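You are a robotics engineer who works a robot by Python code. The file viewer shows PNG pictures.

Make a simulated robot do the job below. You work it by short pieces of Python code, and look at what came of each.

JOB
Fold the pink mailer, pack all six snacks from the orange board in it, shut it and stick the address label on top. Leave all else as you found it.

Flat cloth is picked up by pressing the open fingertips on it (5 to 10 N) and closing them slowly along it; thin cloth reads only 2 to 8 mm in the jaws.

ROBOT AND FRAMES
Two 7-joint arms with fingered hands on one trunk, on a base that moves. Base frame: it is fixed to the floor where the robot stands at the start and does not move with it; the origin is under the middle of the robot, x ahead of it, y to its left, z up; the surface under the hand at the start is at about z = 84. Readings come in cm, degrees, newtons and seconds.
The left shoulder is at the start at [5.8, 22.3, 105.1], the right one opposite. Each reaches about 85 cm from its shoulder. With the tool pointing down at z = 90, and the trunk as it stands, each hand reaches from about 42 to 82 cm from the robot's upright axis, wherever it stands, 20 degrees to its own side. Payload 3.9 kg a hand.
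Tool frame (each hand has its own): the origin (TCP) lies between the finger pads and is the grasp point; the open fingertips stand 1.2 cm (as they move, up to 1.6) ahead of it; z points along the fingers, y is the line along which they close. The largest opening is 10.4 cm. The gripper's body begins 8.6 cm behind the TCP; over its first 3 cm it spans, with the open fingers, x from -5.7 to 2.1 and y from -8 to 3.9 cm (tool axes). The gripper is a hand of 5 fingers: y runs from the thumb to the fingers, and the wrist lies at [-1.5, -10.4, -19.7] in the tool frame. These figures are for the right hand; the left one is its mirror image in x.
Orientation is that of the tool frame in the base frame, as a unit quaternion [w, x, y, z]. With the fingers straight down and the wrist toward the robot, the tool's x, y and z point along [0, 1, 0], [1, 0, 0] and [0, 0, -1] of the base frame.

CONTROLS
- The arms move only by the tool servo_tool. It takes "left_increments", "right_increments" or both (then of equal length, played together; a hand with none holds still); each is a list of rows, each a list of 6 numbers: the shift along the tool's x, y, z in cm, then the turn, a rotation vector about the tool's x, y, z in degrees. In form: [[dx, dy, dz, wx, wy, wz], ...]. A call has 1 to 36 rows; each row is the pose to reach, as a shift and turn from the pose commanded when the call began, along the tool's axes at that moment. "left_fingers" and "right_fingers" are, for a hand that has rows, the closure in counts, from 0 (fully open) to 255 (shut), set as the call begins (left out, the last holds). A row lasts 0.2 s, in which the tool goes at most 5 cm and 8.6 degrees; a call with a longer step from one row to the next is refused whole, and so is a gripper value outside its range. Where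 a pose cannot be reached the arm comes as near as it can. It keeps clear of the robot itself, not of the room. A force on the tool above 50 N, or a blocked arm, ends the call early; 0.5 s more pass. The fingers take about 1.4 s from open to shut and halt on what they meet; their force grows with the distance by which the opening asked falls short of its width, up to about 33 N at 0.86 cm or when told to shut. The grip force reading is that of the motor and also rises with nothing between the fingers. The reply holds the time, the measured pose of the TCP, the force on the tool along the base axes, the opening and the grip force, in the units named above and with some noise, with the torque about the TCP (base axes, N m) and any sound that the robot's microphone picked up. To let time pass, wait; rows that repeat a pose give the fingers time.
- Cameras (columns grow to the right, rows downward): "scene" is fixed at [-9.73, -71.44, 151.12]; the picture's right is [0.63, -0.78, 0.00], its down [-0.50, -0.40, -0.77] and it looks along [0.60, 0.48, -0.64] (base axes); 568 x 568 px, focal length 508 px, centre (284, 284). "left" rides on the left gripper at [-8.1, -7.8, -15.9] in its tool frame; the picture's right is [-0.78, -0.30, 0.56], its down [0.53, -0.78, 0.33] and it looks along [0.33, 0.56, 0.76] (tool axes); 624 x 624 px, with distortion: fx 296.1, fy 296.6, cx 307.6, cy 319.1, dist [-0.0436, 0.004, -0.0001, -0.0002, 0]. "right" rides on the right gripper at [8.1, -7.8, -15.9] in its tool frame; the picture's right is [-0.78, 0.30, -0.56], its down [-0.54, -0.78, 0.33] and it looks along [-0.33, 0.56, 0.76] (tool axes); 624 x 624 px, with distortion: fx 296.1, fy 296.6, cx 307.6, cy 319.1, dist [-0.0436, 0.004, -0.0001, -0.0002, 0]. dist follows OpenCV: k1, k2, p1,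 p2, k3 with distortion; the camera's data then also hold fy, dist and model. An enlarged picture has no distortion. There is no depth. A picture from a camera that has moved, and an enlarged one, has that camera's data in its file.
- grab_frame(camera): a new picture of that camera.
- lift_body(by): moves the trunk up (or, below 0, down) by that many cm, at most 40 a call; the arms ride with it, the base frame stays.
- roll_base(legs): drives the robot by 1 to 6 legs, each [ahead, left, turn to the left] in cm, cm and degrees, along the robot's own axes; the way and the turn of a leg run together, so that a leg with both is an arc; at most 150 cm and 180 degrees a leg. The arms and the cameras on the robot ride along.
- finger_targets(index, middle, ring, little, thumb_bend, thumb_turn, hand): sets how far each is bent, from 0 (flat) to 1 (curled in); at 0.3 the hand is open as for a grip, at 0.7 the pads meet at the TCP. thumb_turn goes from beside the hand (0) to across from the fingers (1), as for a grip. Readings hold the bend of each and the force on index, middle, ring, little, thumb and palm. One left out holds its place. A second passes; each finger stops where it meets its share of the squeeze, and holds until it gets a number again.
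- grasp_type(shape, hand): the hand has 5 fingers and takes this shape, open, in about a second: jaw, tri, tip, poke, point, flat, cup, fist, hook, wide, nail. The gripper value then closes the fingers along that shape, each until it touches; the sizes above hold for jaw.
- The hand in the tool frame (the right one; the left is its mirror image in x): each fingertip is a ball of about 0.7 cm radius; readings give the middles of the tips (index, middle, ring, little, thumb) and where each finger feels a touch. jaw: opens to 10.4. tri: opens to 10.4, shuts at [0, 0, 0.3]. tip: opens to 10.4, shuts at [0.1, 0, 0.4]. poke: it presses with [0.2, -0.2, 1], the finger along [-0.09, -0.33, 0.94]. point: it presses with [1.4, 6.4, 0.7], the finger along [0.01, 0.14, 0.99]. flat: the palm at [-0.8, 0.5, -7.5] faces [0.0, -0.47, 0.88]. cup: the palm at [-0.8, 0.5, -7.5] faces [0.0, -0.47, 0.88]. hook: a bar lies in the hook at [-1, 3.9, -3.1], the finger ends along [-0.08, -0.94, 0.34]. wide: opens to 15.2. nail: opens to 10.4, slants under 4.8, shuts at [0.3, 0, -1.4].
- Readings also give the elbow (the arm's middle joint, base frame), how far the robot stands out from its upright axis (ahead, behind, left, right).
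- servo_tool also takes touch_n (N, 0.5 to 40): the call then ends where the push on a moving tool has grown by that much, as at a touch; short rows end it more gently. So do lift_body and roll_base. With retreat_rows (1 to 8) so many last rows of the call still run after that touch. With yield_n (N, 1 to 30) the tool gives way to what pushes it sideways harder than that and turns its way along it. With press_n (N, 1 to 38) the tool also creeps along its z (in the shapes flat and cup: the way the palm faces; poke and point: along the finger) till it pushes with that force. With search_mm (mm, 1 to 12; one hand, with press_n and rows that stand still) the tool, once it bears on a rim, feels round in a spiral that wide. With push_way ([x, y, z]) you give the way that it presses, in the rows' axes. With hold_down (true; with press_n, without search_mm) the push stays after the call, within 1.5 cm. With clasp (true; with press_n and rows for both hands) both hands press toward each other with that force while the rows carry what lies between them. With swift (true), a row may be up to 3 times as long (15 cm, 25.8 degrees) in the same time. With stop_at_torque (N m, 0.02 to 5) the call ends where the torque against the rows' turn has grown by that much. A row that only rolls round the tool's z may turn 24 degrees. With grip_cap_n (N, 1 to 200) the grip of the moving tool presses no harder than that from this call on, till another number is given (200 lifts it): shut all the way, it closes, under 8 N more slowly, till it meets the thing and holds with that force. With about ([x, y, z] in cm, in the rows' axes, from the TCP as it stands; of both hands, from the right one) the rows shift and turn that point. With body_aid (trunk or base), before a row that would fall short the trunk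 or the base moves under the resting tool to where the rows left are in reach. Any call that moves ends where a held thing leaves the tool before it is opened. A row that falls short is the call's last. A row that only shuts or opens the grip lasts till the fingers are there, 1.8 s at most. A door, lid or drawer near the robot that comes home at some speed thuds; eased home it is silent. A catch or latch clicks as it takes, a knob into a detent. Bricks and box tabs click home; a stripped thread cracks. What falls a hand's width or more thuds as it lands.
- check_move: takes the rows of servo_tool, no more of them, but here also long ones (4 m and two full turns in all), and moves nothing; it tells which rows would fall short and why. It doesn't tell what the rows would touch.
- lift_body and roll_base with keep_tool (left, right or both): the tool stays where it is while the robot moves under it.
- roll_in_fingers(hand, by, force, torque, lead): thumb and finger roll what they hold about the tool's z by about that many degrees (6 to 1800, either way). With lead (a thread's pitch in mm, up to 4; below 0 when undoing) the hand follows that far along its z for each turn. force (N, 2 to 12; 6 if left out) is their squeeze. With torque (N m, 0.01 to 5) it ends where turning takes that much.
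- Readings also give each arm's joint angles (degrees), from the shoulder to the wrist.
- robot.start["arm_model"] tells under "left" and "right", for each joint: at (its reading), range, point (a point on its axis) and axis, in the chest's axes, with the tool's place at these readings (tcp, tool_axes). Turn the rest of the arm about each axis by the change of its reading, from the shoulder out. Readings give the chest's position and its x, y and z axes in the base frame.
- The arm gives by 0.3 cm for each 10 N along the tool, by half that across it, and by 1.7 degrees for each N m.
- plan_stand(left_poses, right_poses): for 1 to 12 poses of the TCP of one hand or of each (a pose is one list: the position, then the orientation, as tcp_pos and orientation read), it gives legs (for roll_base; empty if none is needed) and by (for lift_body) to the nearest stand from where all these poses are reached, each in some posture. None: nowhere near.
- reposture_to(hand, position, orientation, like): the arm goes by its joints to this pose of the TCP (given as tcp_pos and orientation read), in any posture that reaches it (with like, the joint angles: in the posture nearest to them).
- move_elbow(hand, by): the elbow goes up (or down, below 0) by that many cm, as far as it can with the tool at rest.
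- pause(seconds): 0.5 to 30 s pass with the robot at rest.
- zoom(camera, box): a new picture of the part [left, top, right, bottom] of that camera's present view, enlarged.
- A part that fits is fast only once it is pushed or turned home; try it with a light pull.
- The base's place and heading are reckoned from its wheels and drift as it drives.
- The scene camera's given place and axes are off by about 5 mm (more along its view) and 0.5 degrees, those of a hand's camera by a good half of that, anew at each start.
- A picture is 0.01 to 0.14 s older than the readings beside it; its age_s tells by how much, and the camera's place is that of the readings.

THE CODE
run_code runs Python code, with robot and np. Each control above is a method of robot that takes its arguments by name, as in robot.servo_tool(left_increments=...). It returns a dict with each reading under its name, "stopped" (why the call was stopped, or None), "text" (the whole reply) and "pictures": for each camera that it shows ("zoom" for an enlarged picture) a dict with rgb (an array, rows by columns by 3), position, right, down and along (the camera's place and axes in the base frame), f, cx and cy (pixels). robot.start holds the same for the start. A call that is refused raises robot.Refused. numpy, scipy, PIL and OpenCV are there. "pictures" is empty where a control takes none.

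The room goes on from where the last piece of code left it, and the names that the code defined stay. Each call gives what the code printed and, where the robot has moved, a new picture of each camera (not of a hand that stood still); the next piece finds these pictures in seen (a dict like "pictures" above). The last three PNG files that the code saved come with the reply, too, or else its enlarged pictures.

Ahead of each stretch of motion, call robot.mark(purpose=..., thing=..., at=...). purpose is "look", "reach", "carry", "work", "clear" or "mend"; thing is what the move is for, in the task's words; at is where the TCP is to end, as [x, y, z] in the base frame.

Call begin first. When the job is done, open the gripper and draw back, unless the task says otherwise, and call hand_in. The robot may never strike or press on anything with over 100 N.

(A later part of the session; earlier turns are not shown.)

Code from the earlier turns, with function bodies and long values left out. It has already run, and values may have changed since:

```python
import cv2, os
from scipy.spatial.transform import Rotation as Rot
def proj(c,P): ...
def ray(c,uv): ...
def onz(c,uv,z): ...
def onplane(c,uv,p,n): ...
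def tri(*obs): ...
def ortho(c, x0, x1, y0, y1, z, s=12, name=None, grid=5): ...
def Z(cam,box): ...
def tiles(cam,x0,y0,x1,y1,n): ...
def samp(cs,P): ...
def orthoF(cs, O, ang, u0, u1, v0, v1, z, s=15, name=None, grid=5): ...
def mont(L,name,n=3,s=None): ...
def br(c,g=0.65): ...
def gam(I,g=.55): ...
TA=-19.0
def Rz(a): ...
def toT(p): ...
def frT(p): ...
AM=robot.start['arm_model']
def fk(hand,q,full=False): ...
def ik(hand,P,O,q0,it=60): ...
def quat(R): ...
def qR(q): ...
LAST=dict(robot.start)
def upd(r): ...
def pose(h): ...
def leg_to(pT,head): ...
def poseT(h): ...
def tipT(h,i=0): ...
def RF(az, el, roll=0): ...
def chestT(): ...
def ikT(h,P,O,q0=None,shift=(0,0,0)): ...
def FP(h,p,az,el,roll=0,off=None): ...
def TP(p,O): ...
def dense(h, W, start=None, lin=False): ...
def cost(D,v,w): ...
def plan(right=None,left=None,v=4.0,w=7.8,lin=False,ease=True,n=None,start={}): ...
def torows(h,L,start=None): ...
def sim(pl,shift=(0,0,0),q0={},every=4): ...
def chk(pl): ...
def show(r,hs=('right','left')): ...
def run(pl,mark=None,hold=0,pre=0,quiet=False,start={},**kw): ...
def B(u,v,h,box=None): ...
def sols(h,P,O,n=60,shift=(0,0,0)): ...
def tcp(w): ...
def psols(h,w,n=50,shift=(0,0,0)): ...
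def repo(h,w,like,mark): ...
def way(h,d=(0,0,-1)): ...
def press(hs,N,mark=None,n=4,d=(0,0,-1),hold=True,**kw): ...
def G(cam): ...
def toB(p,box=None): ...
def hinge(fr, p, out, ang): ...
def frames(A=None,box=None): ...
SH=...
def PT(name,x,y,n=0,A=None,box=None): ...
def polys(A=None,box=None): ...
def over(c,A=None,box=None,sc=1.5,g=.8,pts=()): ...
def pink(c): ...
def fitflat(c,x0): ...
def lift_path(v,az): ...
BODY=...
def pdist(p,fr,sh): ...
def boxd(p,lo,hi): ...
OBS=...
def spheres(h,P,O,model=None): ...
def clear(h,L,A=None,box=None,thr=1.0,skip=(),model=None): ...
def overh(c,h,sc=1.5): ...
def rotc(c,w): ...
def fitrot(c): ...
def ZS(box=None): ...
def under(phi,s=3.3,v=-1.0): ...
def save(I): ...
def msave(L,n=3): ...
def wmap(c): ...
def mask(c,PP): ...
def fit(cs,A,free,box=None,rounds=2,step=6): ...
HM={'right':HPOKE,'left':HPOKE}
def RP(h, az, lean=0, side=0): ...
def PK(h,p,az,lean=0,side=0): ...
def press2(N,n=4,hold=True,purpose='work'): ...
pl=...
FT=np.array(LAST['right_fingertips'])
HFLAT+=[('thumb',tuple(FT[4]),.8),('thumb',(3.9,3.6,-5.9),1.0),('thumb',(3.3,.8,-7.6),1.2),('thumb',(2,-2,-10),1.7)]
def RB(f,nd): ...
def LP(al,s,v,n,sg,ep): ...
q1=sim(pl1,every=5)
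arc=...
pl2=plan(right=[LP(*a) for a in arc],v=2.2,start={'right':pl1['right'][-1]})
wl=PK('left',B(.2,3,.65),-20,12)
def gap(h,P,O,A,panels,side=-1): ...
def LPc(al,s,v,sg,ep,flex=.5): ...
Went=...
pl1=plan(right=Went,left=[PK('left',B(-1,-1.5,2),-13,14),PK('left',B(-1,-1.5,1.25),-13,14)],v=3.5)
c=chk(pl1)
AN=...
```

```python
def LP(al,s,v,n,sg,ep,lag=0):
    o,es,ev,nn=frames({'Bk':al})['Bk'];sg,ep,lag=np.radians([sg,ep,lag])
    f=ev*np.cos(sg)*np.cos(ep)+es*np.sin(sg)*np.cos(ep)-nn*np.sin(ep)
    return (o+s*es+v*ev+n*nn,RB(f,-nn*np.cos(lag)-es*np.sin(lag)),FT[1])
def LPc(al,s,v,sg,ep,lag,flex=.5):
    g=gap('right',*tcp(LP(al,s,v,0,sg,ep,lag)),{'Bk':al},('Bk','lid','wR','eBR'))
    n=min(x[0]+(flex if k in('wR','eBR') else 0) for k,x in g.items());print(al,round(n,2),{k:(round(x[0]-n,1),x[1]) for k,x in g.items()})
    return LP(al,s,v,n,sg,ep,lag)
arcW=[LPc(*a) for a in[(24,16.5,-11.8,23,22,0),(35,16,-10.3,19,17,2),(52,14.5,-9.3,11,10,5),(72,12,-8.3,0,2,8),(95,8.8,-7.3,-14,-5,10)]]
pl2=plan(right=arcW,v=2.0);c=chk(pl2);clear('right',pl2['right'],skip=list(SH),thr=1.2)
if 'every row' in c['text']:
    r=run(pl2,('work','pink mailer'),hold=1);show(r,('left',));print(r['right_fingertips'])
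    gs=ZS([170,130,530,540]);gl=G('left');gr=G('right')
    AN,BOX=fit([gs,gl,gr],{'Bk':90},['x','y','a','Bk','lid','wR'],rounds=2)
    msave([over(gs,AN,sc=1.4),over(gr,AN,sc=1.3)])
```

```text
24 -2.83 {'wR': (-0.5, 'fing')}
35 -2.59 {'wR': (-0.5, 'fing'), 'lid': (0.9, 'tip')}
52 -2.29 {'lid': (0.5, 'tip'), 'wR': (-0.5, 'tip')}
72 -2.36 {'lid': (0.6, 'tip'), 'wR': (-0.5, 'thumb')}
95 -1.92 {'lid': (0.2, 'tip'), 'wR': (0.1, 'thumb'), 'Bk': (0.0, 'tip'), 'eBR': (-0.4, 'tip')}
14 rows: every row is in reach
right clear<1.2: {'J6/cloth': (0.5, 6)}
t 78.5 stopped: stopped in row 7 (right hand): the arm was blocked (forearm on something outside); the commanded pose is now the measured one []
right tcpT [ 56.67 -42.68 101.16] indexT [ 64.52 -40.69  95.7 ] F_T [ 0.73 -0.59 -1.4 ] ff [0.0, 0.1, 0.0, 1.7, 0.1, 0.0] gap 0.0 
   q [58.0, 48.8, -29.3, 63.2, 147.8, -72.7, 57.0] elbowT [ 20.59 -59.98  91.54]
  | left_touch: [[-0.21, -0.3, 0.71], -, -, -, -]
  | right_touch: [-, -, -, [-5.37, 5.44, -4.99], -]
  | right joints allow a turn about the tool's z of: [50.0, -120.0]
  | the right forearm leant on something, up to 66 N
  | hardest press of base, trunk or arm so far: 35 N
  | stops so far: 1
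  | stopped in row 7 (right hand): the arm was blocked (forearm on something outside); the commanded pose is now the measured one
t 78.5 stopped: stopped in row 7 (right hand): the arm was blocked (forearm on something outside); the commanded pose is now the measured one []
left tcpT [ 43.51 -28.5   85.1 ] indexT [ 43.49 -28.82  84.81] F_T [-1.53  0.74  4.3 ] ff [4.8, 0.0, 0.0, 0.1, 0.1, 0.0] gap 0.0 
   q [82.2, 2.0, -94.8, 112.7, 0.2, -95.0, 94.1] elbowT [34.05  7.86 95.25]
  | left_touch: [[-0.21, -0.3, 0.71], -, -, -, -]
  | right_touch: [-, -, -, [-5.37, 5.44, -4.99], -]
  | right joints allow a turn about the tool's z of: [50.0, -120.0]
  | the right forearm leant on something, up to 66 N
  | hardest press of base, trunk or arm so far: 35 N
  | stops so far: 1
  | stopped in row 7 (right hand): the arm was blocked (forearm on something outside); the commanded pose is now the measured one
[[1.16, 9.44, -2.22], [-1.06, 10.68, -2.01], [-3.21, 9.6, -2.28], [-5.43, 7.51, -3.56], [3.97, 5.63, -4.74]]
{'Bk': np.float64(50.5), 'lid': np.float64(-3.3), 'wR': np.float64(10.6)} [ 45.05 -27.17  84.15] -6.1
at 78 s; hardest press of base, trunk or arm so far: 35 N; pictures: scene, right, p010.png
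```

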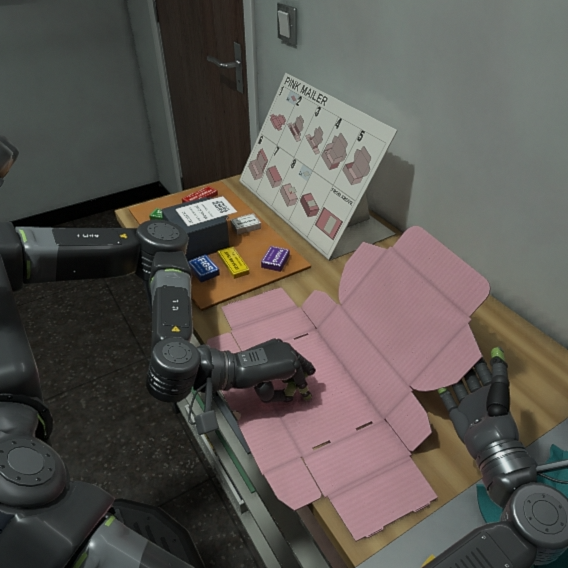

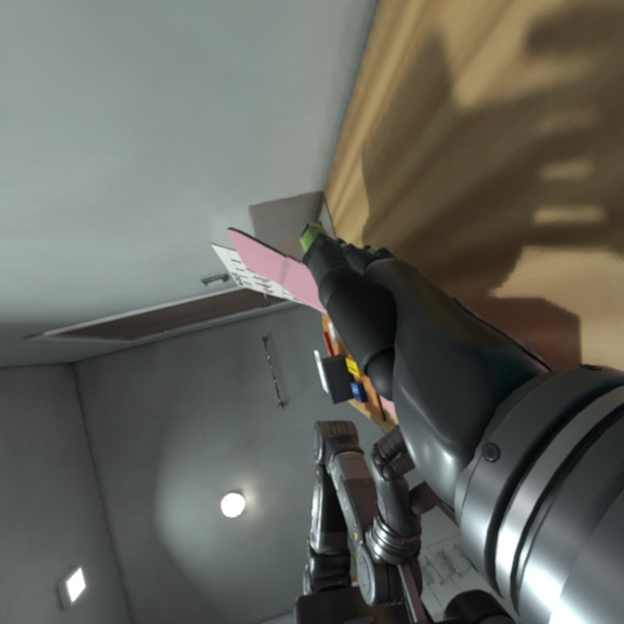

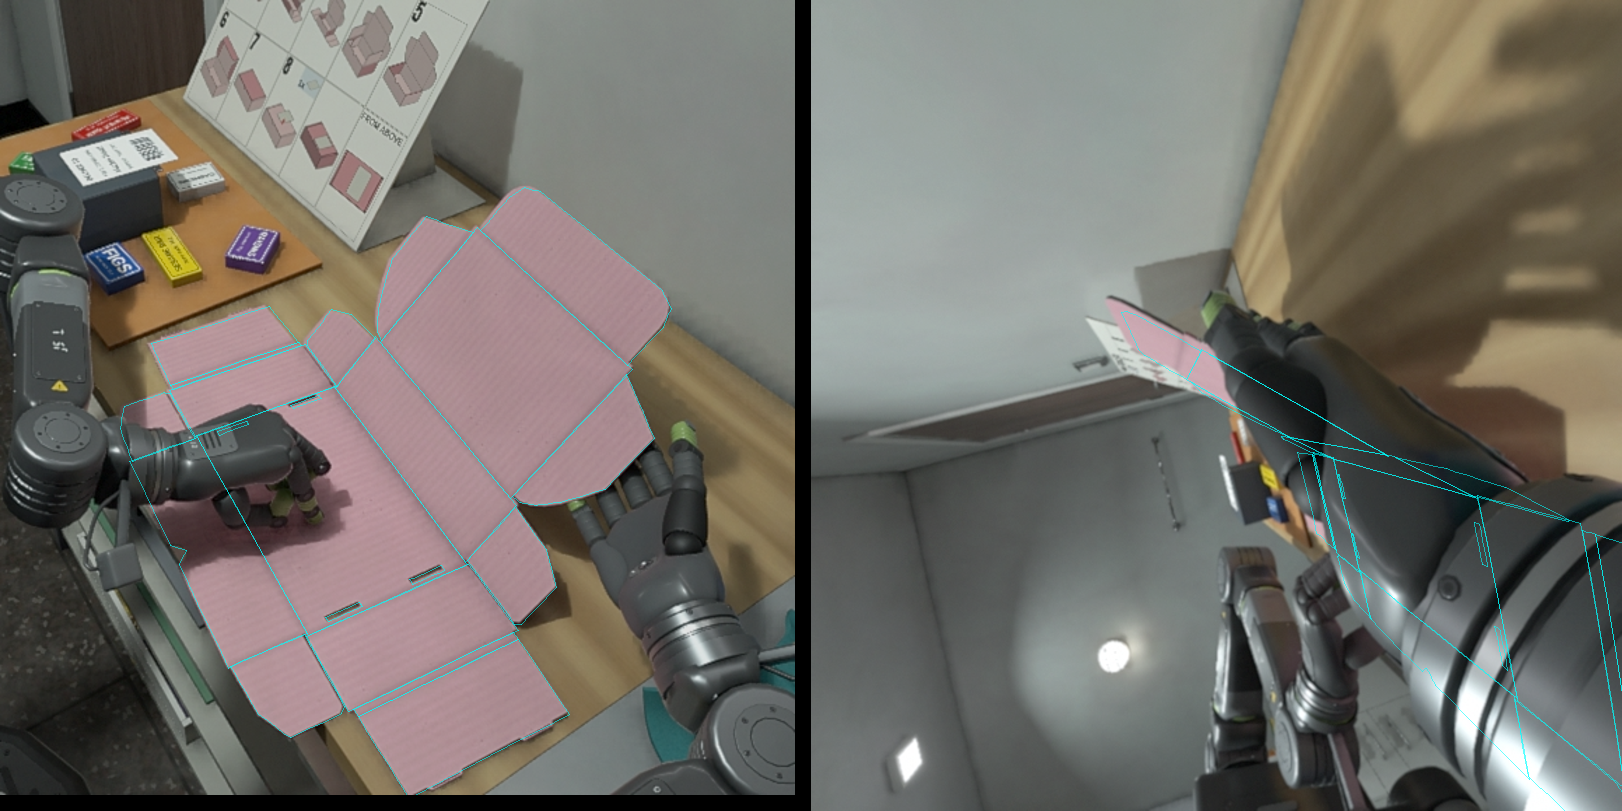

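```python
robot.mark(purpose='mend',thing='pink mailer',at=[float(x) for x in pose('right')[0]])
r=upd(robot.move_elbow(hand='right',by=8));show(r);print([k for k in r if 'still' in k])
arcW=[LPc(*a) for a in[(58,13.2,-9.3,-6,14,5),(75,11,-8.3,-20,6,8),(95,8.3,-7.3,-28,-3,10)]]
pl2=plan(right=arcW,v=1.8);sim(pl2,every=1);c=chk(pl2)
```

```text
t 79.6 stopped: None []
right tcpT [ 56.66 -42.74 101.16] indexT [ 64.52 -40.73  95.72] F_T [ 1.69 -1.22 -0.4 ] ff [0.1, 0.0, 0.1, 1.7, 0.0, 0.0] gap 0.0 
   q [66.0, 54.9, -48.9, 63.3, 163.5, -69.2, 48.8] elbowT [ 19.86 -61.96  94.96]
left tcpT [ 43.39 -28.56  85.02] indexT [ 43.76 -28.91  84.87] F_T [-2.75  0.32  4.5 ] ff [4.4, 0.0, 0.0, 0.1, 0.0, 0.1] gap 0.0 
   q [82.2, 2.0, -94.8, 112.8, 0.2, -95.1, 94.1] elbowT [33.82  7.71 95.17]
  | left_touch: [[-0.11, -0.01, 0.8], -, -, -, -]
  | right_touch: [-, -, -, [-5.4, 5.5, -4.97], -]
  | right hand out of reach, approached as far as the arm can: row 1
  | hardest press of base, trunk or arm so far: 35 N
  | stops so far: 1
[]
58 -2.73 {'lid': (0.9, 'tip'), 'wR': (-0.5, 'thumb')}
75 -3.02 {'lid': (1.2, 'tip'), 'wR': (-0.5, 'thumb')}
95 -2.6 {'lid': (0.9, 'tip'), 'wR': (-0.5, 'thumb'), 'Bk': (1.2, 'tip'), 'eBR': (0.2, 'tip')}
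right 0 [ 68.  55. -50.  62. 161. -72.  49.] err 0.0 elbow [ 21. -62.  96.] wrist [ 51. -64.  96.]
right 1 [ 71.  56. -52.  63. 157. -76.  48.] err 0.0 elbow [ 21. -62.  97.] wrist [ 51. -64.  98.]
right 2 [ 74.  56. -53.  63. 153. -79.  47.] err 0.0 elbow [ 21. -62.  97.] wrist [ 51. -63. 100.]
right 3 [ 76.  56. -54.  63. 150. -84.  43.] err 0.0 elbow [ 21. -62.  98.] wrist [ 52. -63. 101.]
right 4 [ 77.  55. -54.  63. 147. -87.  40.] err 0.0 elbow [ 22. -62.  98.] wrist [ 52. -63. 103.]
right 5 [ 79.  55. -55.  65. 145. -90.  37.] err 0.0 elbow [ 22. -62.  99.] wrist [ 52. -62. 104.]
right 6 [ 79.  57. -55.  68. 142. -90.  33.] err 0.0 elbow [ 21. -63.  99.] wrist [ 51. -61. 105.]
right 7 [ 78.  59. -54.  73. 140. -90.  29.] err 0.0 elbow [ 20. -63.  99.] wrist [ 50. -60. 105.]
right 8 [ 77.  60. -54.  77. 138. -89.  26.] err 0.0 elbow [ 20. -64.  99.] wrist [ 49. -60. 105.]
right 9 [ 77.  61. -54.  79. 137. -88.  24.] err 0.0 elbow [ 19. -64.  99.] wrist [ 49. -59. 105.]
10 rows: every row is in reach
at 80 s; hardest press of base, trunk or arm so far: 35 N; pictures: scene
```

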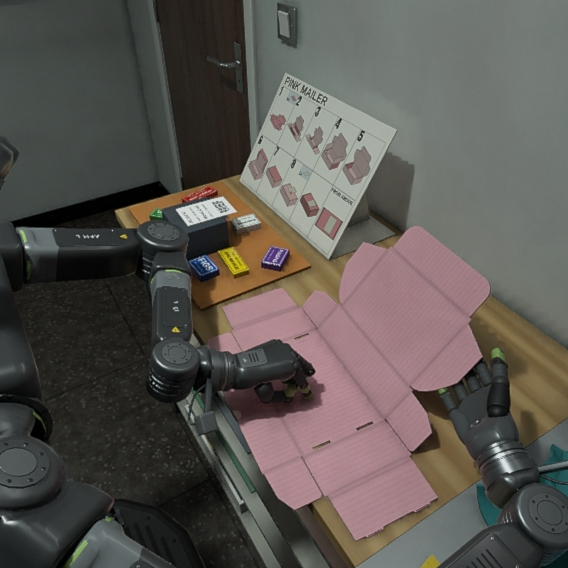

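```python
MARG=[1.]
def ik(hand,P,O,q0,it=60):
    q=np.array(q0,float);rg=np.array(AM[hand]['range']);m=np.array([1,1,1,0,1,1,1])*MARG[0]+np.array([0,0,0,1,0,0,0]);lo=rg[:,0]+m;hi=rg[:,1]-m
    q=np.clip(q,lo,hi)
    for k in range(it):
        p,o,pts,axs=fk(hand,q,True)
        e=np.r_[P-p,20*Rot.from_matrix(O@o.T).as_rotvec()]
        if np.linalg.norm(e)<.02:break
        J=np.vstack([np.cross(axs,p-pts).T,20*axs.T]);w=np.ones(7)
        for _ in range(3):
            Jw=J*w;dq=np.degrees(Jw.T@np.linalg.solve(Jw@Jw.T+1.0*np.eye(6),e))
            bad=((q<=lo)&(dq<0))|((q>=hi)&(dq>0))
            if not bad.any():break
            w[bad]=0
        dq*=min(1,15/max(1e-9,np.abs(dq).max()));q=np.clip(q+dq,lo,hi)
    return q,np.linalg.norm(e)
def armclear(pl,q0={},marg=17):
    # lowest gap of elbow and forearm to the furniture, with the limits drawn in as the servo seems to do
    MARG[0]=marg
    for h,L in pl.items():
        q=q0.get(h);best=(99,);ez=[]
        for k,(P,O) in enumerate(L):
            q,e,el,wr=ikT(h,P,O,q);ez.append(int(el[2]))
            for t in np.linspace(0,1,6):
                p=el+t*(wr-el)
                for on,(lo,hi) in OBS.items():
                    d=boxd(p,lo,hi)-(7.5-2*t)+(3 if on=='cloth' else 0)
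                    if d<best[0]:best=(round(float(d),1),on,k,t)
        print(h,'arm gap',best,'elbow z',ez,'q',q.round(0),'err %.1f'%e)
    MARG[0]=1.
armclear(pl2)
arcW=[LPc(*a) for a in[(54,13.8,-9.3,-8,17,6),(75,11,-8.3,-22,7,10),(95,8.3,-7.3,-28,-3,14)]]
pl2=plan(right=arcW,v=2.2,ease=False);armclear(pl2);c=chk(pl2)
```

```text
right arm gap (-0.1, 'cloth', 0, np.float64(0.0)) elbow z [92, 93, 94, 94, 95, 95, 96, 96, 95, 95] q [ 67.  56. -37.  79. 129. -94.  29.] err 0.0
54 -2.89 {'lid': (1.0, 'tip'), 'wR': (-0.5, 'fing')}
75 -2.97 {'lid': (1.1, 'tip'), 'wR': (-0.5, 'thumb')}
95 -2.3 {'lid': (0.5, 'tip'), 'wR': (-0.5, 'thumb'), 'Bk': (0.9, 'tip'), 'eBR': (-0.3, 'tip')}
right arm gap (1.6, 'cloth', 0, np.float64(0.0)) elbow z [94, 95, 96, 96, 97, 97, 97, 96] q [ 69.  58. -41.  80. 132. -91.  32.] err 0.0
8 rows: every row is in reach
at 80 s; hardest press of base, trunk or arm so far: 35 N; pictures: scene
```

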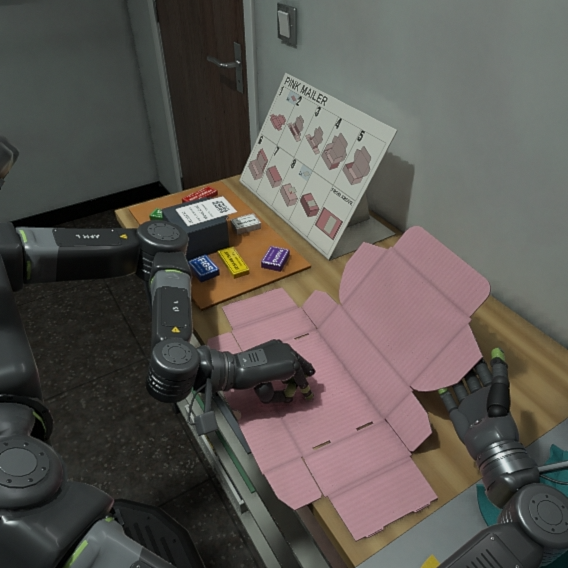

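```python
r=press(('left',),14,('work','pink mailer'),n=3)
pl=plan(right=[arcW[0]],v=2.2,ease=False)
r=run(pl,('work','pink mailer'))
if not r['stopped']:
    r=upd(robot.move_elbow(hand='right',by=7));show(r,('right',))
    pl=plan(right=arcW[1:],v=1.8);armclear(pl);c=chk(pl)
    if 'every row' in c['text'] and LAST['right_elbow'][2]>96:
        r=run(pl,('work','pink mailer'),hold=1);show(r,('left',));print(r['right_fingertips'])
        gs=ZS([170,130,530,540]);gl=G('left');gr=G('right')
        AN,BOX=fit([gs,gl,gr],{'Bk':90},['x','y','a','Bk','lid','wR'],rounds=2)
        msave([over(gs,AN,sc=1.4),over(gr,AN,sc=1.3)])
```

```text
t 80.7 stopped: None []
left tcpT [ 43.41 -28.56  84.8 ] indexT [ 43.92 -28.92  84.72] F_T [-3.43  1.67 12.7 ] ff [12.6, 0.0, 0.0, 0.1, 0.0, 0.0] gap 0.0 
   q [81.8, 2.1, -95.1, 112.7, -0.6, -94.7, 94.4] elbowT [34.27  7.86 94.97]
  | left_mean force: [-2.57, 1.67, 9.88]
  | left_touch: [[-0.09, 0.19, 0.72], -, -, -, -]
  | right_mean force: [0.47, -1.06, -2.28]
  | right_touch: [-, -, -, [-5.26, 5.23, -4.66], -]
  | left joints allow a turn about the tool's z of: [120.0, -50.0]
  | hardest press of base, trunk or arm so far: 35 N
  | stops so far: 1
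t 82.1 stopped: None []
right tcpT [ 54.44 -40.72 101.54] indexT [ 62.51 -39.25  95.84] F_T [ 2.44 -0.01 -1.6 ] ff [0.0, 0.1, 0.1, 2.2, 0.1, 0.0] gap 0.0 
   q [76.2, 52.7, -49.5, 60.4, 144.0, -82.6, 53.4] elbowT [ 22.44 -61.04  97.89]
  | left_touch: [[-0.13, 0.15, 0.69], -, -, -, -]
  | right_touch: [-, -, -, [-5.22, 5.7, -4.08], -]
  | right joints allow a turn about the tool's z of: [40.0, -120.0]
  | hardest press of base, trunk or arm so far: 35 N
  | stops so far: 1
t 83.5 stopped: None []
right tcpT [ 54.47 -40.75 101.56] indexT [ 62.53 -39.3   95.83] F_T [ 1.4  -0.68 -1.3 ] ff [0.0, 0.0, 0.5, 1.7, 0.0, 0.0] gap 9.61 
   q [89.6, 56.4, -77.6, 59.7, 161.7, -78.3, 44.1] elbowT [ 21.89 -62.15 102.38]
  | left_touch: [[-0.21, 0.05, 0.71], -, -, -, -]
  | right_touch: [-, -, [-3.01, 5.04, -5.66], [-5.34, 6.28, -4.43], -]
  | right hand out of reach, approached as far as the arm can: row 1
  | hardest press of base, trunk or arm so far: 35 N
  | stops so far: 1
right arm gap (6.6, 'cloth', 0, np.float64(0.0)) elbow z [99, 99, 99, 99, 99, 99, 99] q [ 77.  61. -55.  79. 138. -88.  27.] err 0.0
7 rows: every row is in reach
t 85.7 stopped: None []
right tcpT [ 43.76 -38.72  97.65] indexT [ 52.74 -35.09  95.21] F_T [1.29 0.23 0.6 ] ff [0.1, 0.0, 0.9, 0.0, 1.0, 0.0] gap 9.61 
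   q [83.3, 63.0, -64.8, 79.2, 142.6, -85.3, 25.0] elbowT [ 18.75 -64.27 101.62]
  | left_touch: [[-0.16, 0.13, 0.69], -, -, -, -]
  | right_touch: [-, -, [-3.4, 9.43, -2.04], -, [1.9, -0.24, -6.92]]
  | right joints allow a turn about the tool's z of: [80.0, -90.0]
  | hardest press of base, trunk or arm so far: 35 N
  | stops so far: 1
t 85.7 stopped: None []
left tcpT [ 43.36 -28.59  84.73] indexT [ 43.79 -29.02  84.59] F_T [-3.29 -0.29 13.5 ] ff [13.9, 0.1, 0.1, 0.0, 0.1, 0.0] gap 0.0 
   q [81.6, 2.2, -95.3, 112.3, -0.8, -94.3, 94.5] elbowT [33.94  7.76 94.85]
  | left_touch: [[-0.16, 0.13, 0.69], -, -, -, -]
  | right_touch: [-, -, [-3.4, 9.43, -2.04], -, [1.9, -0.24, -6.92]]
  | right joints allow a turn about the tool's z of: [80.0, -90.0]
  | hardest press of base, trunk or arm so far: 35 N
  | stops so far: 1
[[1.19, 9.61, -2.47], [-1.06, 10.68, -2.01], [-3.15, 9.86, -2.5], [-5.4, 7.4, -3.38], [3.92, 5.73, -4.71]]
{'Bk': np.float64(95.3), 'lid': np.float64(2.6), 'wR': np.float64(7.5)} [ 45.24 -27.12  84.15] -6.3
at 86 s; hardest press of base, trunk or arm so far: 35 N; pictures: scene, right, p011.png
```

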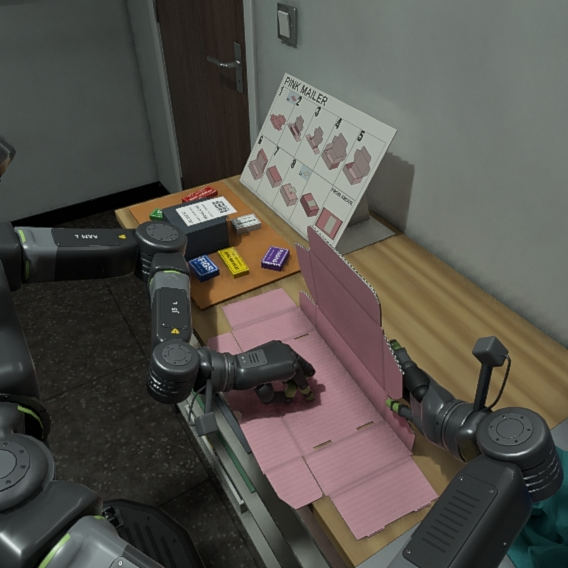

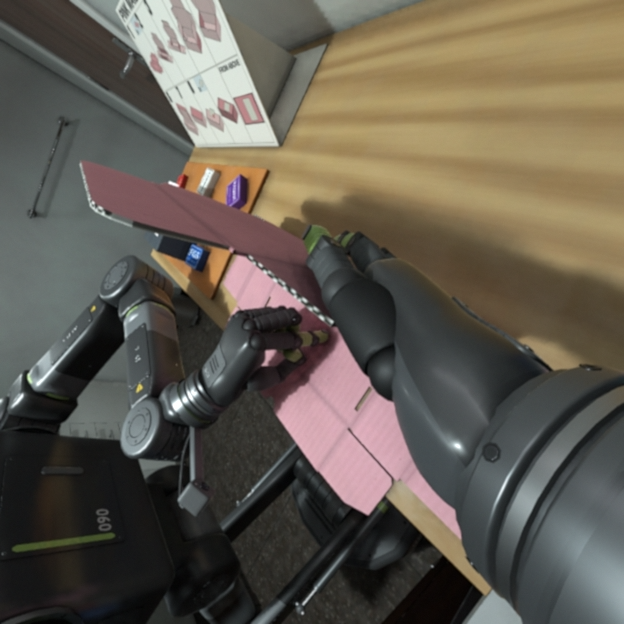

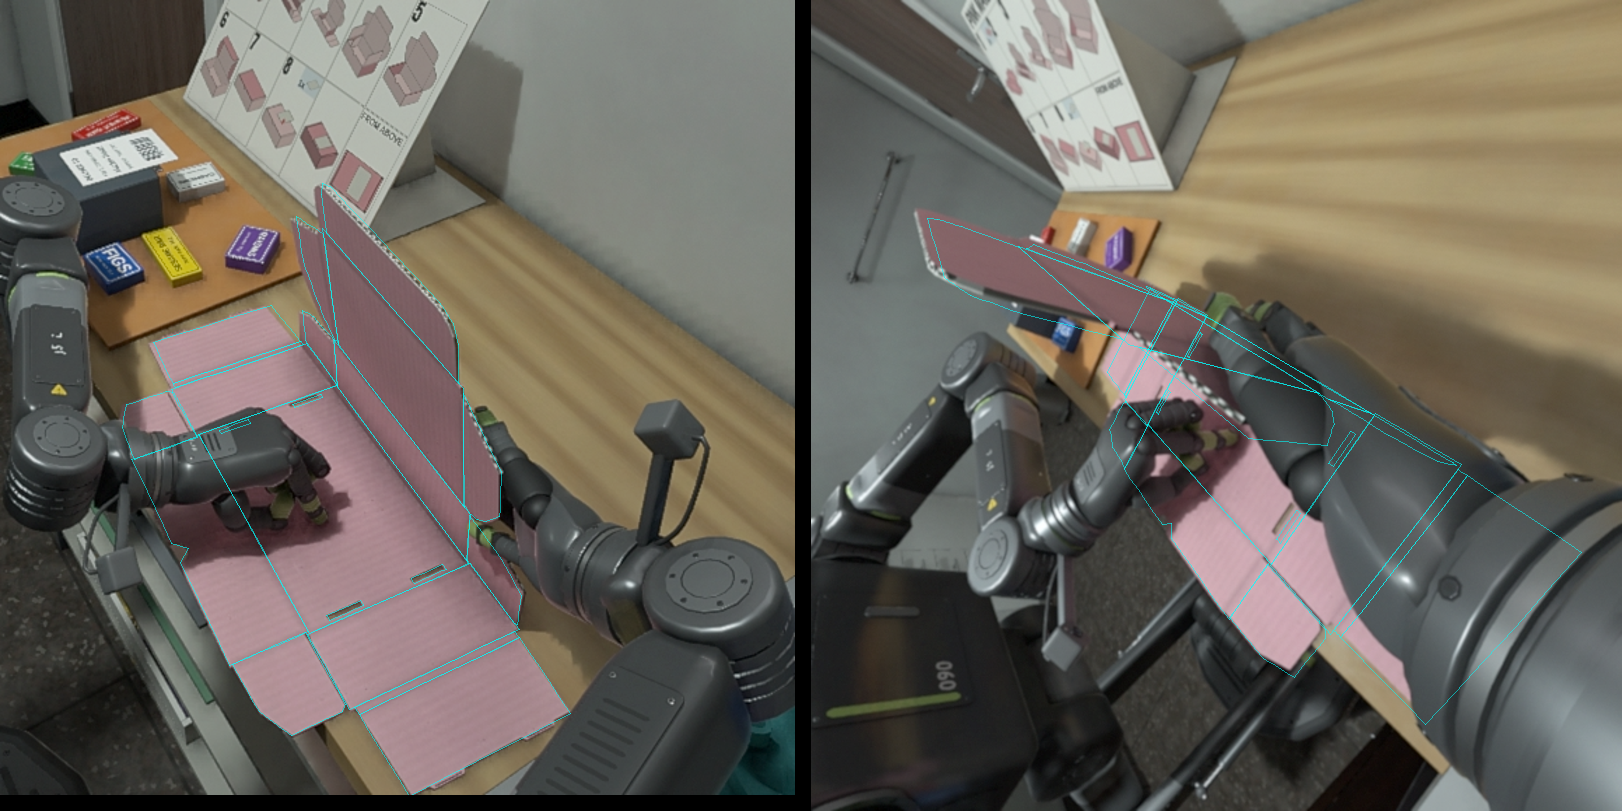

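```python
clear('left',[poseT('left')],{'Bk':124,'lid':4},thr=2.5,skip=('floor','F'))
arcW=[LPc(*a) for a in[(109,7.8,-7.1,-29,-5,14),(123,7.5,-7,-30,-6,14)]]
pl=plan(right=arcW,v=1.2);armclear(pl);c=chk(pl);clear('right',pl['right'][-1:],{'Bk':123},thr=1,skip=('Bk','lid','wR','eBR'))
if 'every row' in c['text']:
    r=run(pl,('work','pink mailer'),hold=2);show(r,('left',))
    gs=ZS([170,130,530,540]);gl=G('left');gr=G('right')
    AN,BOX=fit([gs,gl,gr],{'Bk':122},['x','y','a','Bk','lid','wR'],rounds=2)
    msave([over(gs,AN,sc=1.4),over(gr,AN,sc=1.3)])
```

```text
left clear<2.5: {'tip/table': (-0.2, 0), 'thumb/table': (0.6, 0), 'dip/table': (1.4, 0), 'knuck/lid': (1.9, 0), 'mcp/lid': (2.1, 0), 'knuck/table': (2.3, 0)}
109 -2.01 {'lid': (0.2, 'tip'), 'wR': (-0.4, 'thumb'), 'Bk': (0.2, 'tip'), 'eBR': (-0.5, 'tip')}
123 -1.94 {'lid': (0.2, 'tip'), 'wR': (-0.3, 'thumb'), 'Bk': (0.2, 'tip'), 'eBR': (-0.5, 'tip')}
right arm gap (8.9, 'cloth', 0, np.float64(0.0)) elbow z [101, 101, 101, 101, 102] q [ 73.  78. -62. 102. 138. -64.   3.] err 0.0
5 rows: every row is in reach
right clear<1: {}
t 88.5 stopped: None []
right tcpT [ 38.66 -38.07  92.39] indexT [ 47.77 -34.21  93.81] F_T [-1.53  0.74  2.  ] ff [0.0, 0.0, 3.7, 5.6, 1.3, 0.0] gap 9.61 
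   q [72.2, 77.4, -61.1, 102.4, 138.0, -64.4, 3.5] elbowT [ 10.66 -67.34 101.85]
  | left_mean force: [-1.09, 1.13, 13.59]
  | left_touch: [[-0.04, 0.12, 0.71], -, -, -, -]
  | right_mean force: [-0.08, 0.35, 1.13]
  | right_touch: [-, -, [-3.4, 9.67, -2.2], [-5.11, 8.04, -4.0], [1.74, -0.63, -7.09]]
  | right joints allow a turn about the tool's z of: [160.0, -100.0]
  | hardest press of base, trunk or arm so far: 35 N
  | stops so far: 1
t 88.5 stopped: None []
left tcpT [ 43.36 -28.56  84.77] indexT [ 43.83 -28.85  84.7 ] F_T [-0.7  0.5 13.7] ff [13.9, 0.0, 0.0, 0.0, 0.0, 0.0] gap 0.0 
   q [81.4, 2.1, -95.4, 112.2, -1.1, -94.4, 94.6] elbowT [33.68  7.87 94.91]
  | left_mean force: [-1.09, 1.13, 13.59]
  | left_touch: [[-0.04, 0.12, 0.71], -, -, -, -]
  | right_mean force: [-0.08, 0.35, 1.13]
  | right_touch: [-, -, [-3.4, 9.67, -2.2], [-5.11, 8.04, -4.0], [1.74, -0.63, -7.09]]
  | right joints allow a turn about the tool's z of: [160.0, -100.0]
  | hardest press of base, trunk or arm so far: 35 N
  | stops so far: 1
{'Bk': np.float64(122.6), 'lid': np.float64(1.5), 'wR': np.float64(14.6)} [ 45.09 -26.93  84.15] -5.6
at 89 s; hardest press of base, trunk or arm so far: 35 N; pictures: scene, right, p012.png
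```

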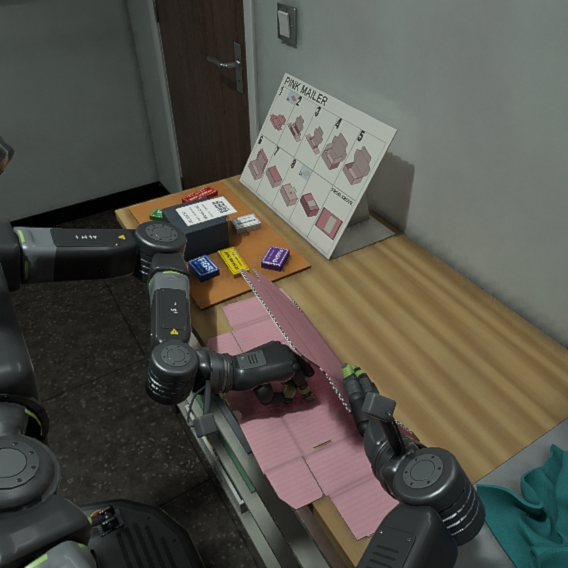

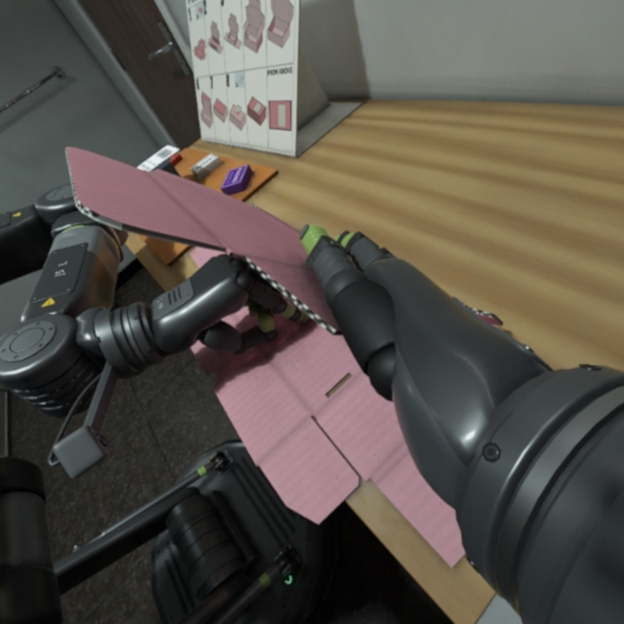

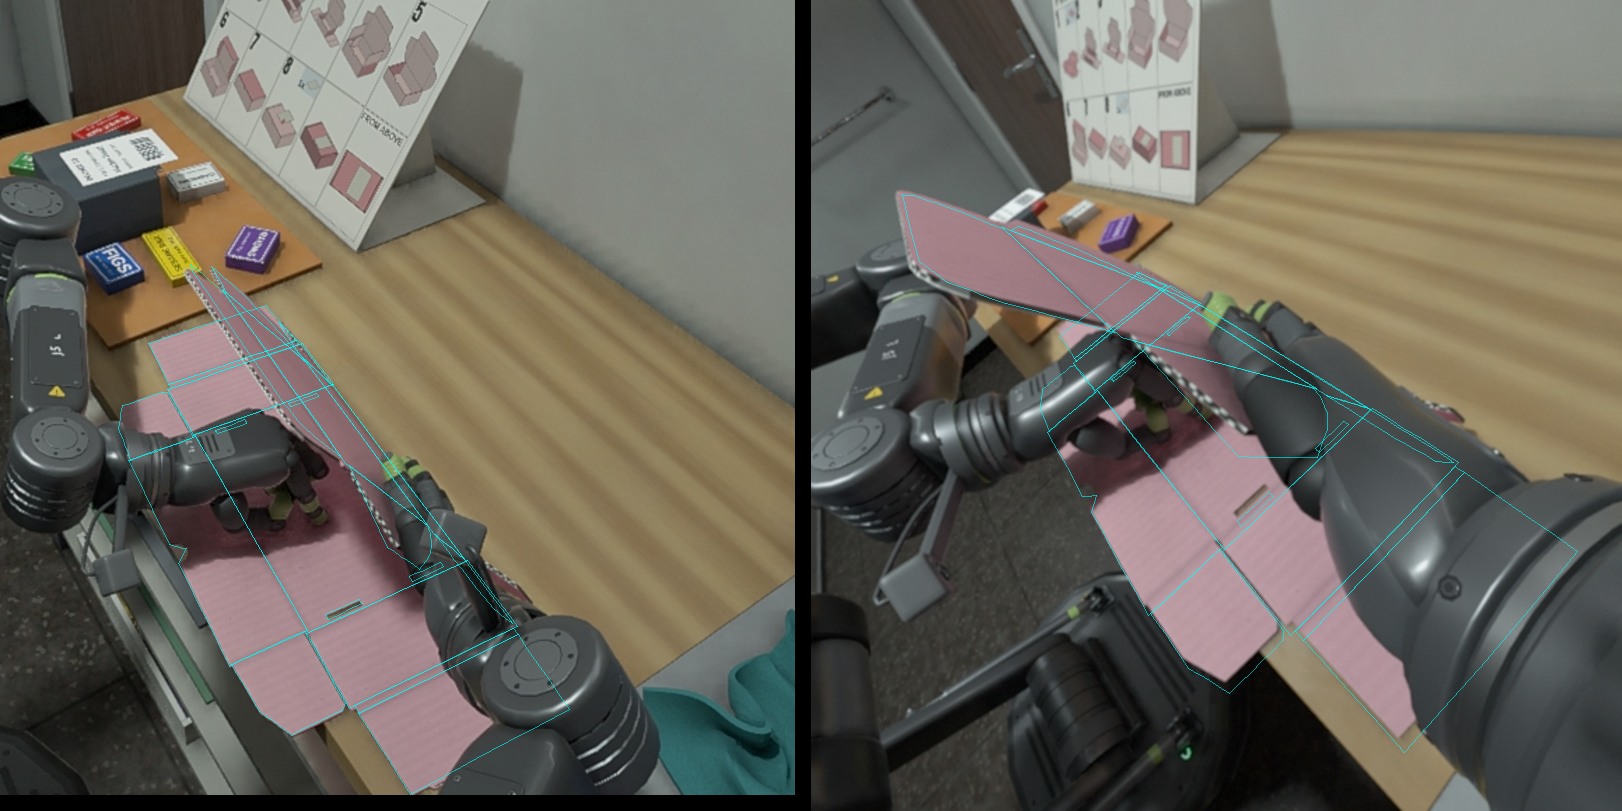

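```python
W=[LP(121,9,-9.6,-2.0,-30,-6,14),LP(105,10,-10.5,-2.2,-30,-3,12),LP(84,10.3,-11.5,-3.0,-30,0,10)]
pl=plan(right=W,v=1.6);armclear(pl);c=chk(pl)
if 'every row' in c['text']:
    r=run(pl,('clear','pink mailer'),hold=2);show(r,('left',))
    gs=ZS([170,130,530,540]);gl=G('left');gr=G('right')
    AN,BOX=fit([gs,gl,gr],{'Bk':88},['x','y','a','Bk','lid','wR','eBR'],rounds=2)
    msave([over(gs,AN,sc=1.4),over(gr,AN,sc=1.3)])
```

```text
right arm gap (9.3, 'cloth', 5, np.float64(0.0)) elbow z [102, 102, 102, 102, 101, 101, 101, 102, 103] q [ 92.  57. -71.  61. 143. -98.  26.] err 0.0
9 rows: every row is in reach
t 90.9 stopped: None []
right tcpT [ 46.67 -42.62 100.12] indexT [ 55.34 -39.13  96.59] F_T [0.24 0.82 0.  ] ff [0.0, 0.0, 0.0, 0.1, 0.7, 0.0] gap 9.61 
   q [90.2, 56.4, -65.3, 61.7, 140.5, -99.2, 28.6] elbowT [ 21.97 -62.37 102.53]
  | left_mean force: [-0.52, 0.15, 13.48]
  | left_touch: [[-0.09, 0.13, 0.69], -, -, -, -]
  | right_mean force: [0.09, -0.43, 0.16]
  | right_touch: [-, -, -, -, [3.09, 3.43, -5.08]]
  | right joints allow a turn about the tool's z of: [50.0, -80.0]
  | hardest press of base, trunk or arm so far: 35 N
  | stops so far: 1
t 90.9 stopped: None []
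left tcpT [ 43.47 -28.64  84.87] indexT [ 43.8  -28.97  84.75] F_T [-0.45  0.69 14.  ] ff [13.4, 0.1, 0.0, 0.1, 0.0, 0.1] gap 0.0 
   q [81.9, 2.0, -94.9, 112.7, -0.6, -94.9, 94.2] elbowT [33.75  8.07 94.68]
  | left_mean force: [-0.52, 0.15, 13.48]
  | left_touch: [[-0.09, 0.13, 0.69], -, -, -, -]
  | right_mean force: [0.09, -0.43, 0.16]
  | right_touch: [-, -, -, -, [3.09, 3.43, -5.08]]
  | right joints allow a turn about the tool's z of: [50.0, -80.0]
  | hardest press of base, trunk or arm so far: 35 N
  | stops so far: 1
{'Bk': np.float64(82.9), 'lid': np.float64(-0.9), 'wR': np.float64(3.0), 'eBR': np.float64(-3.3)} [ 45.15 -27.07  84.15] -5.6
at 91 s; hardest press of base, trunk or arm so far: 35 N; pictures: scene, right, p013.png
```

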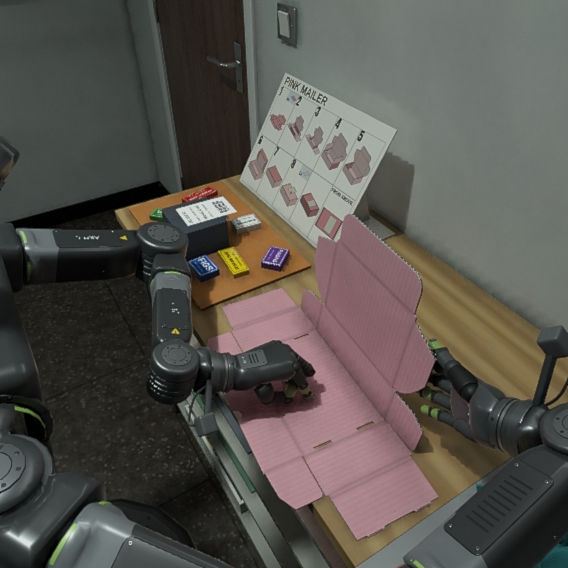

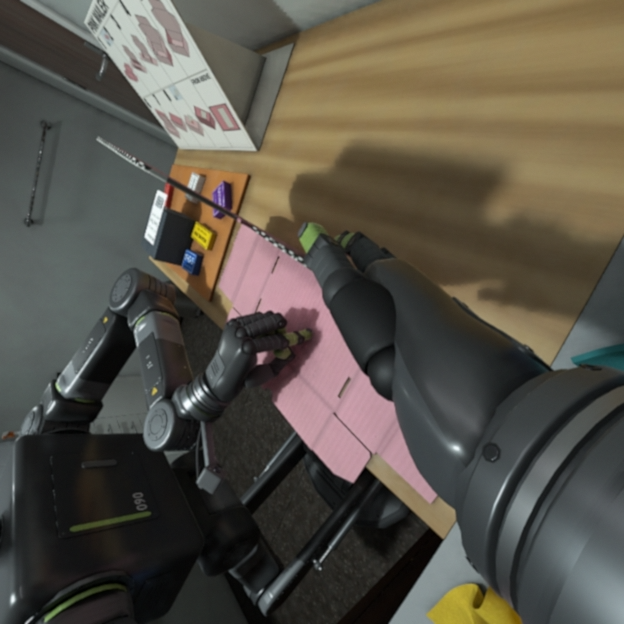

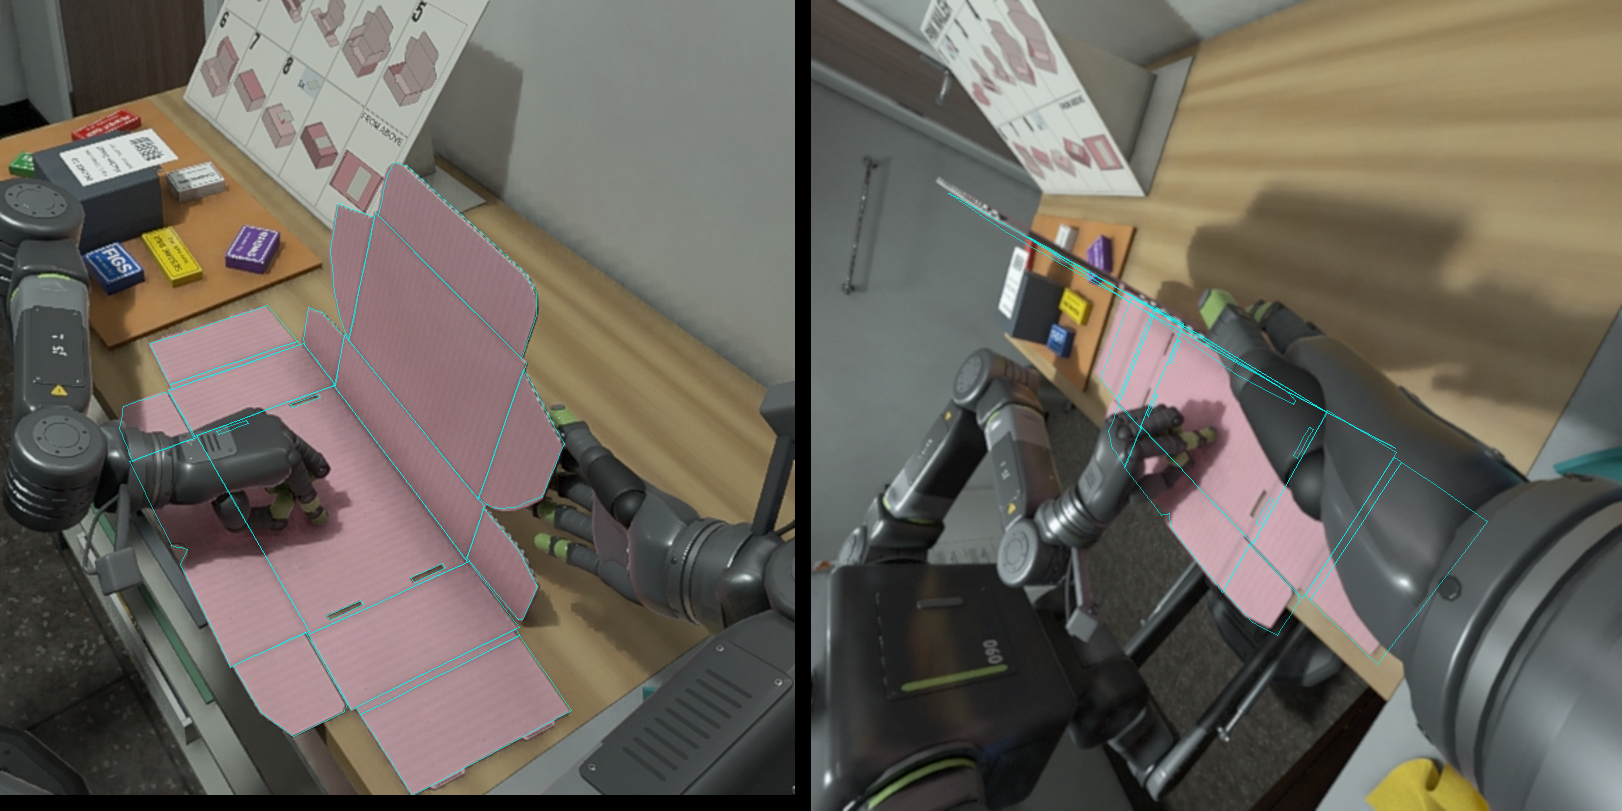

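```python
W=[LP(72,10.3,-12.3,-3.2,-24,8,8),LP(60,10.5,-13.5,-3.6,-16,18,6)]
pl=plan(right=W,v=1.4);armclear(pl);c=chk(pl)
if 'every row' in c['text']:
    r=run(pl,('clear','pink mailer'),hold=2);show(r,('left',))
    gs=ZS([170,130,530,540]);gl=G('left');gr=G('right')
    AN,BOX=fit([gs,gl,gr],{'Bk':68},['x','y','a','Bk','lid','wR','eBR'],rounds=2)
    msave([over(gs,AN,sc=1.4),over(gr,AN,sc=1.3)])
```

```text
right arm gap (7.6, 'cloth', 5, np.float64(0.0)) elbow z [102, 102, 101, 100, 100, 100] q [ 82.  58. -62.  59. 147. -87.  42.] err 0.0
6 rows: every row is in reach
t 92.6 stopped: None []
right tcpT [ 51.72 -43.94  98.85] indexT [ 60.2  -42.6   93.72] F_T [ 0.73  0.04 -0.2 ] ff [0.0, 0.0, 0.1, 0.1, 0.0, 0.1] gap 9.61 
   q [82.8, 58.3, -63.5, 59.3, 148.2, -86.9, 41.2] elbowT [ 21.05 -62.82 100.3 ]
  | left_mean force: [-0.54, 1.1, 13.15]
  | left_touch: [[-0.02, 0.18, 0.73], -, -, -, -]
  | right_mean force: [0.74, -0.11, -0.03]
  | right joints allow a turn about the tool's z of: [40.0, -100.0]
  | hardest press of base, trunk or arm so far: 35 N
  | stops so far: 1
t 92.6 stopped: None []
left tcpT [ 43.44 -28.65  84.86] indexT [ 43.77 -28.98  84.74] F_T [-1.2   0.11 14.  ] ff [13.3, 0.0, 0.1, 0.1, 0.0, 0.1] gap 0.0 
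   q [81.9, 2.0, -94.9, 112.7, -0.6, -94.9, 94.2] elbowT [33.75  8.07 94.68]
  | left_mean force: [-0.54, 1.1, 13.15]
  | left_touch: [[-0.02, 0.18, 0.73], -, -, -, -]
  | right_mean force: [0.74, -0.11, -0.03]
  | right joints allow a turn about the tool's z of: [40.0, -100.0]
  | hardest press of base, trunk or arm so far: 35 N
  | stops so far: 1
{'Bk': np.float64(54.3), 'lid': np.float64(1.4), 'wR': np.float64(4.0), 'eBR': np.float64(5.6)} [ 45.16 -27.06  84.15] -5.5
at 93 s; hardest press of base, trunk or arm so far: 35 N; pictures: scene, right, p014.png
```

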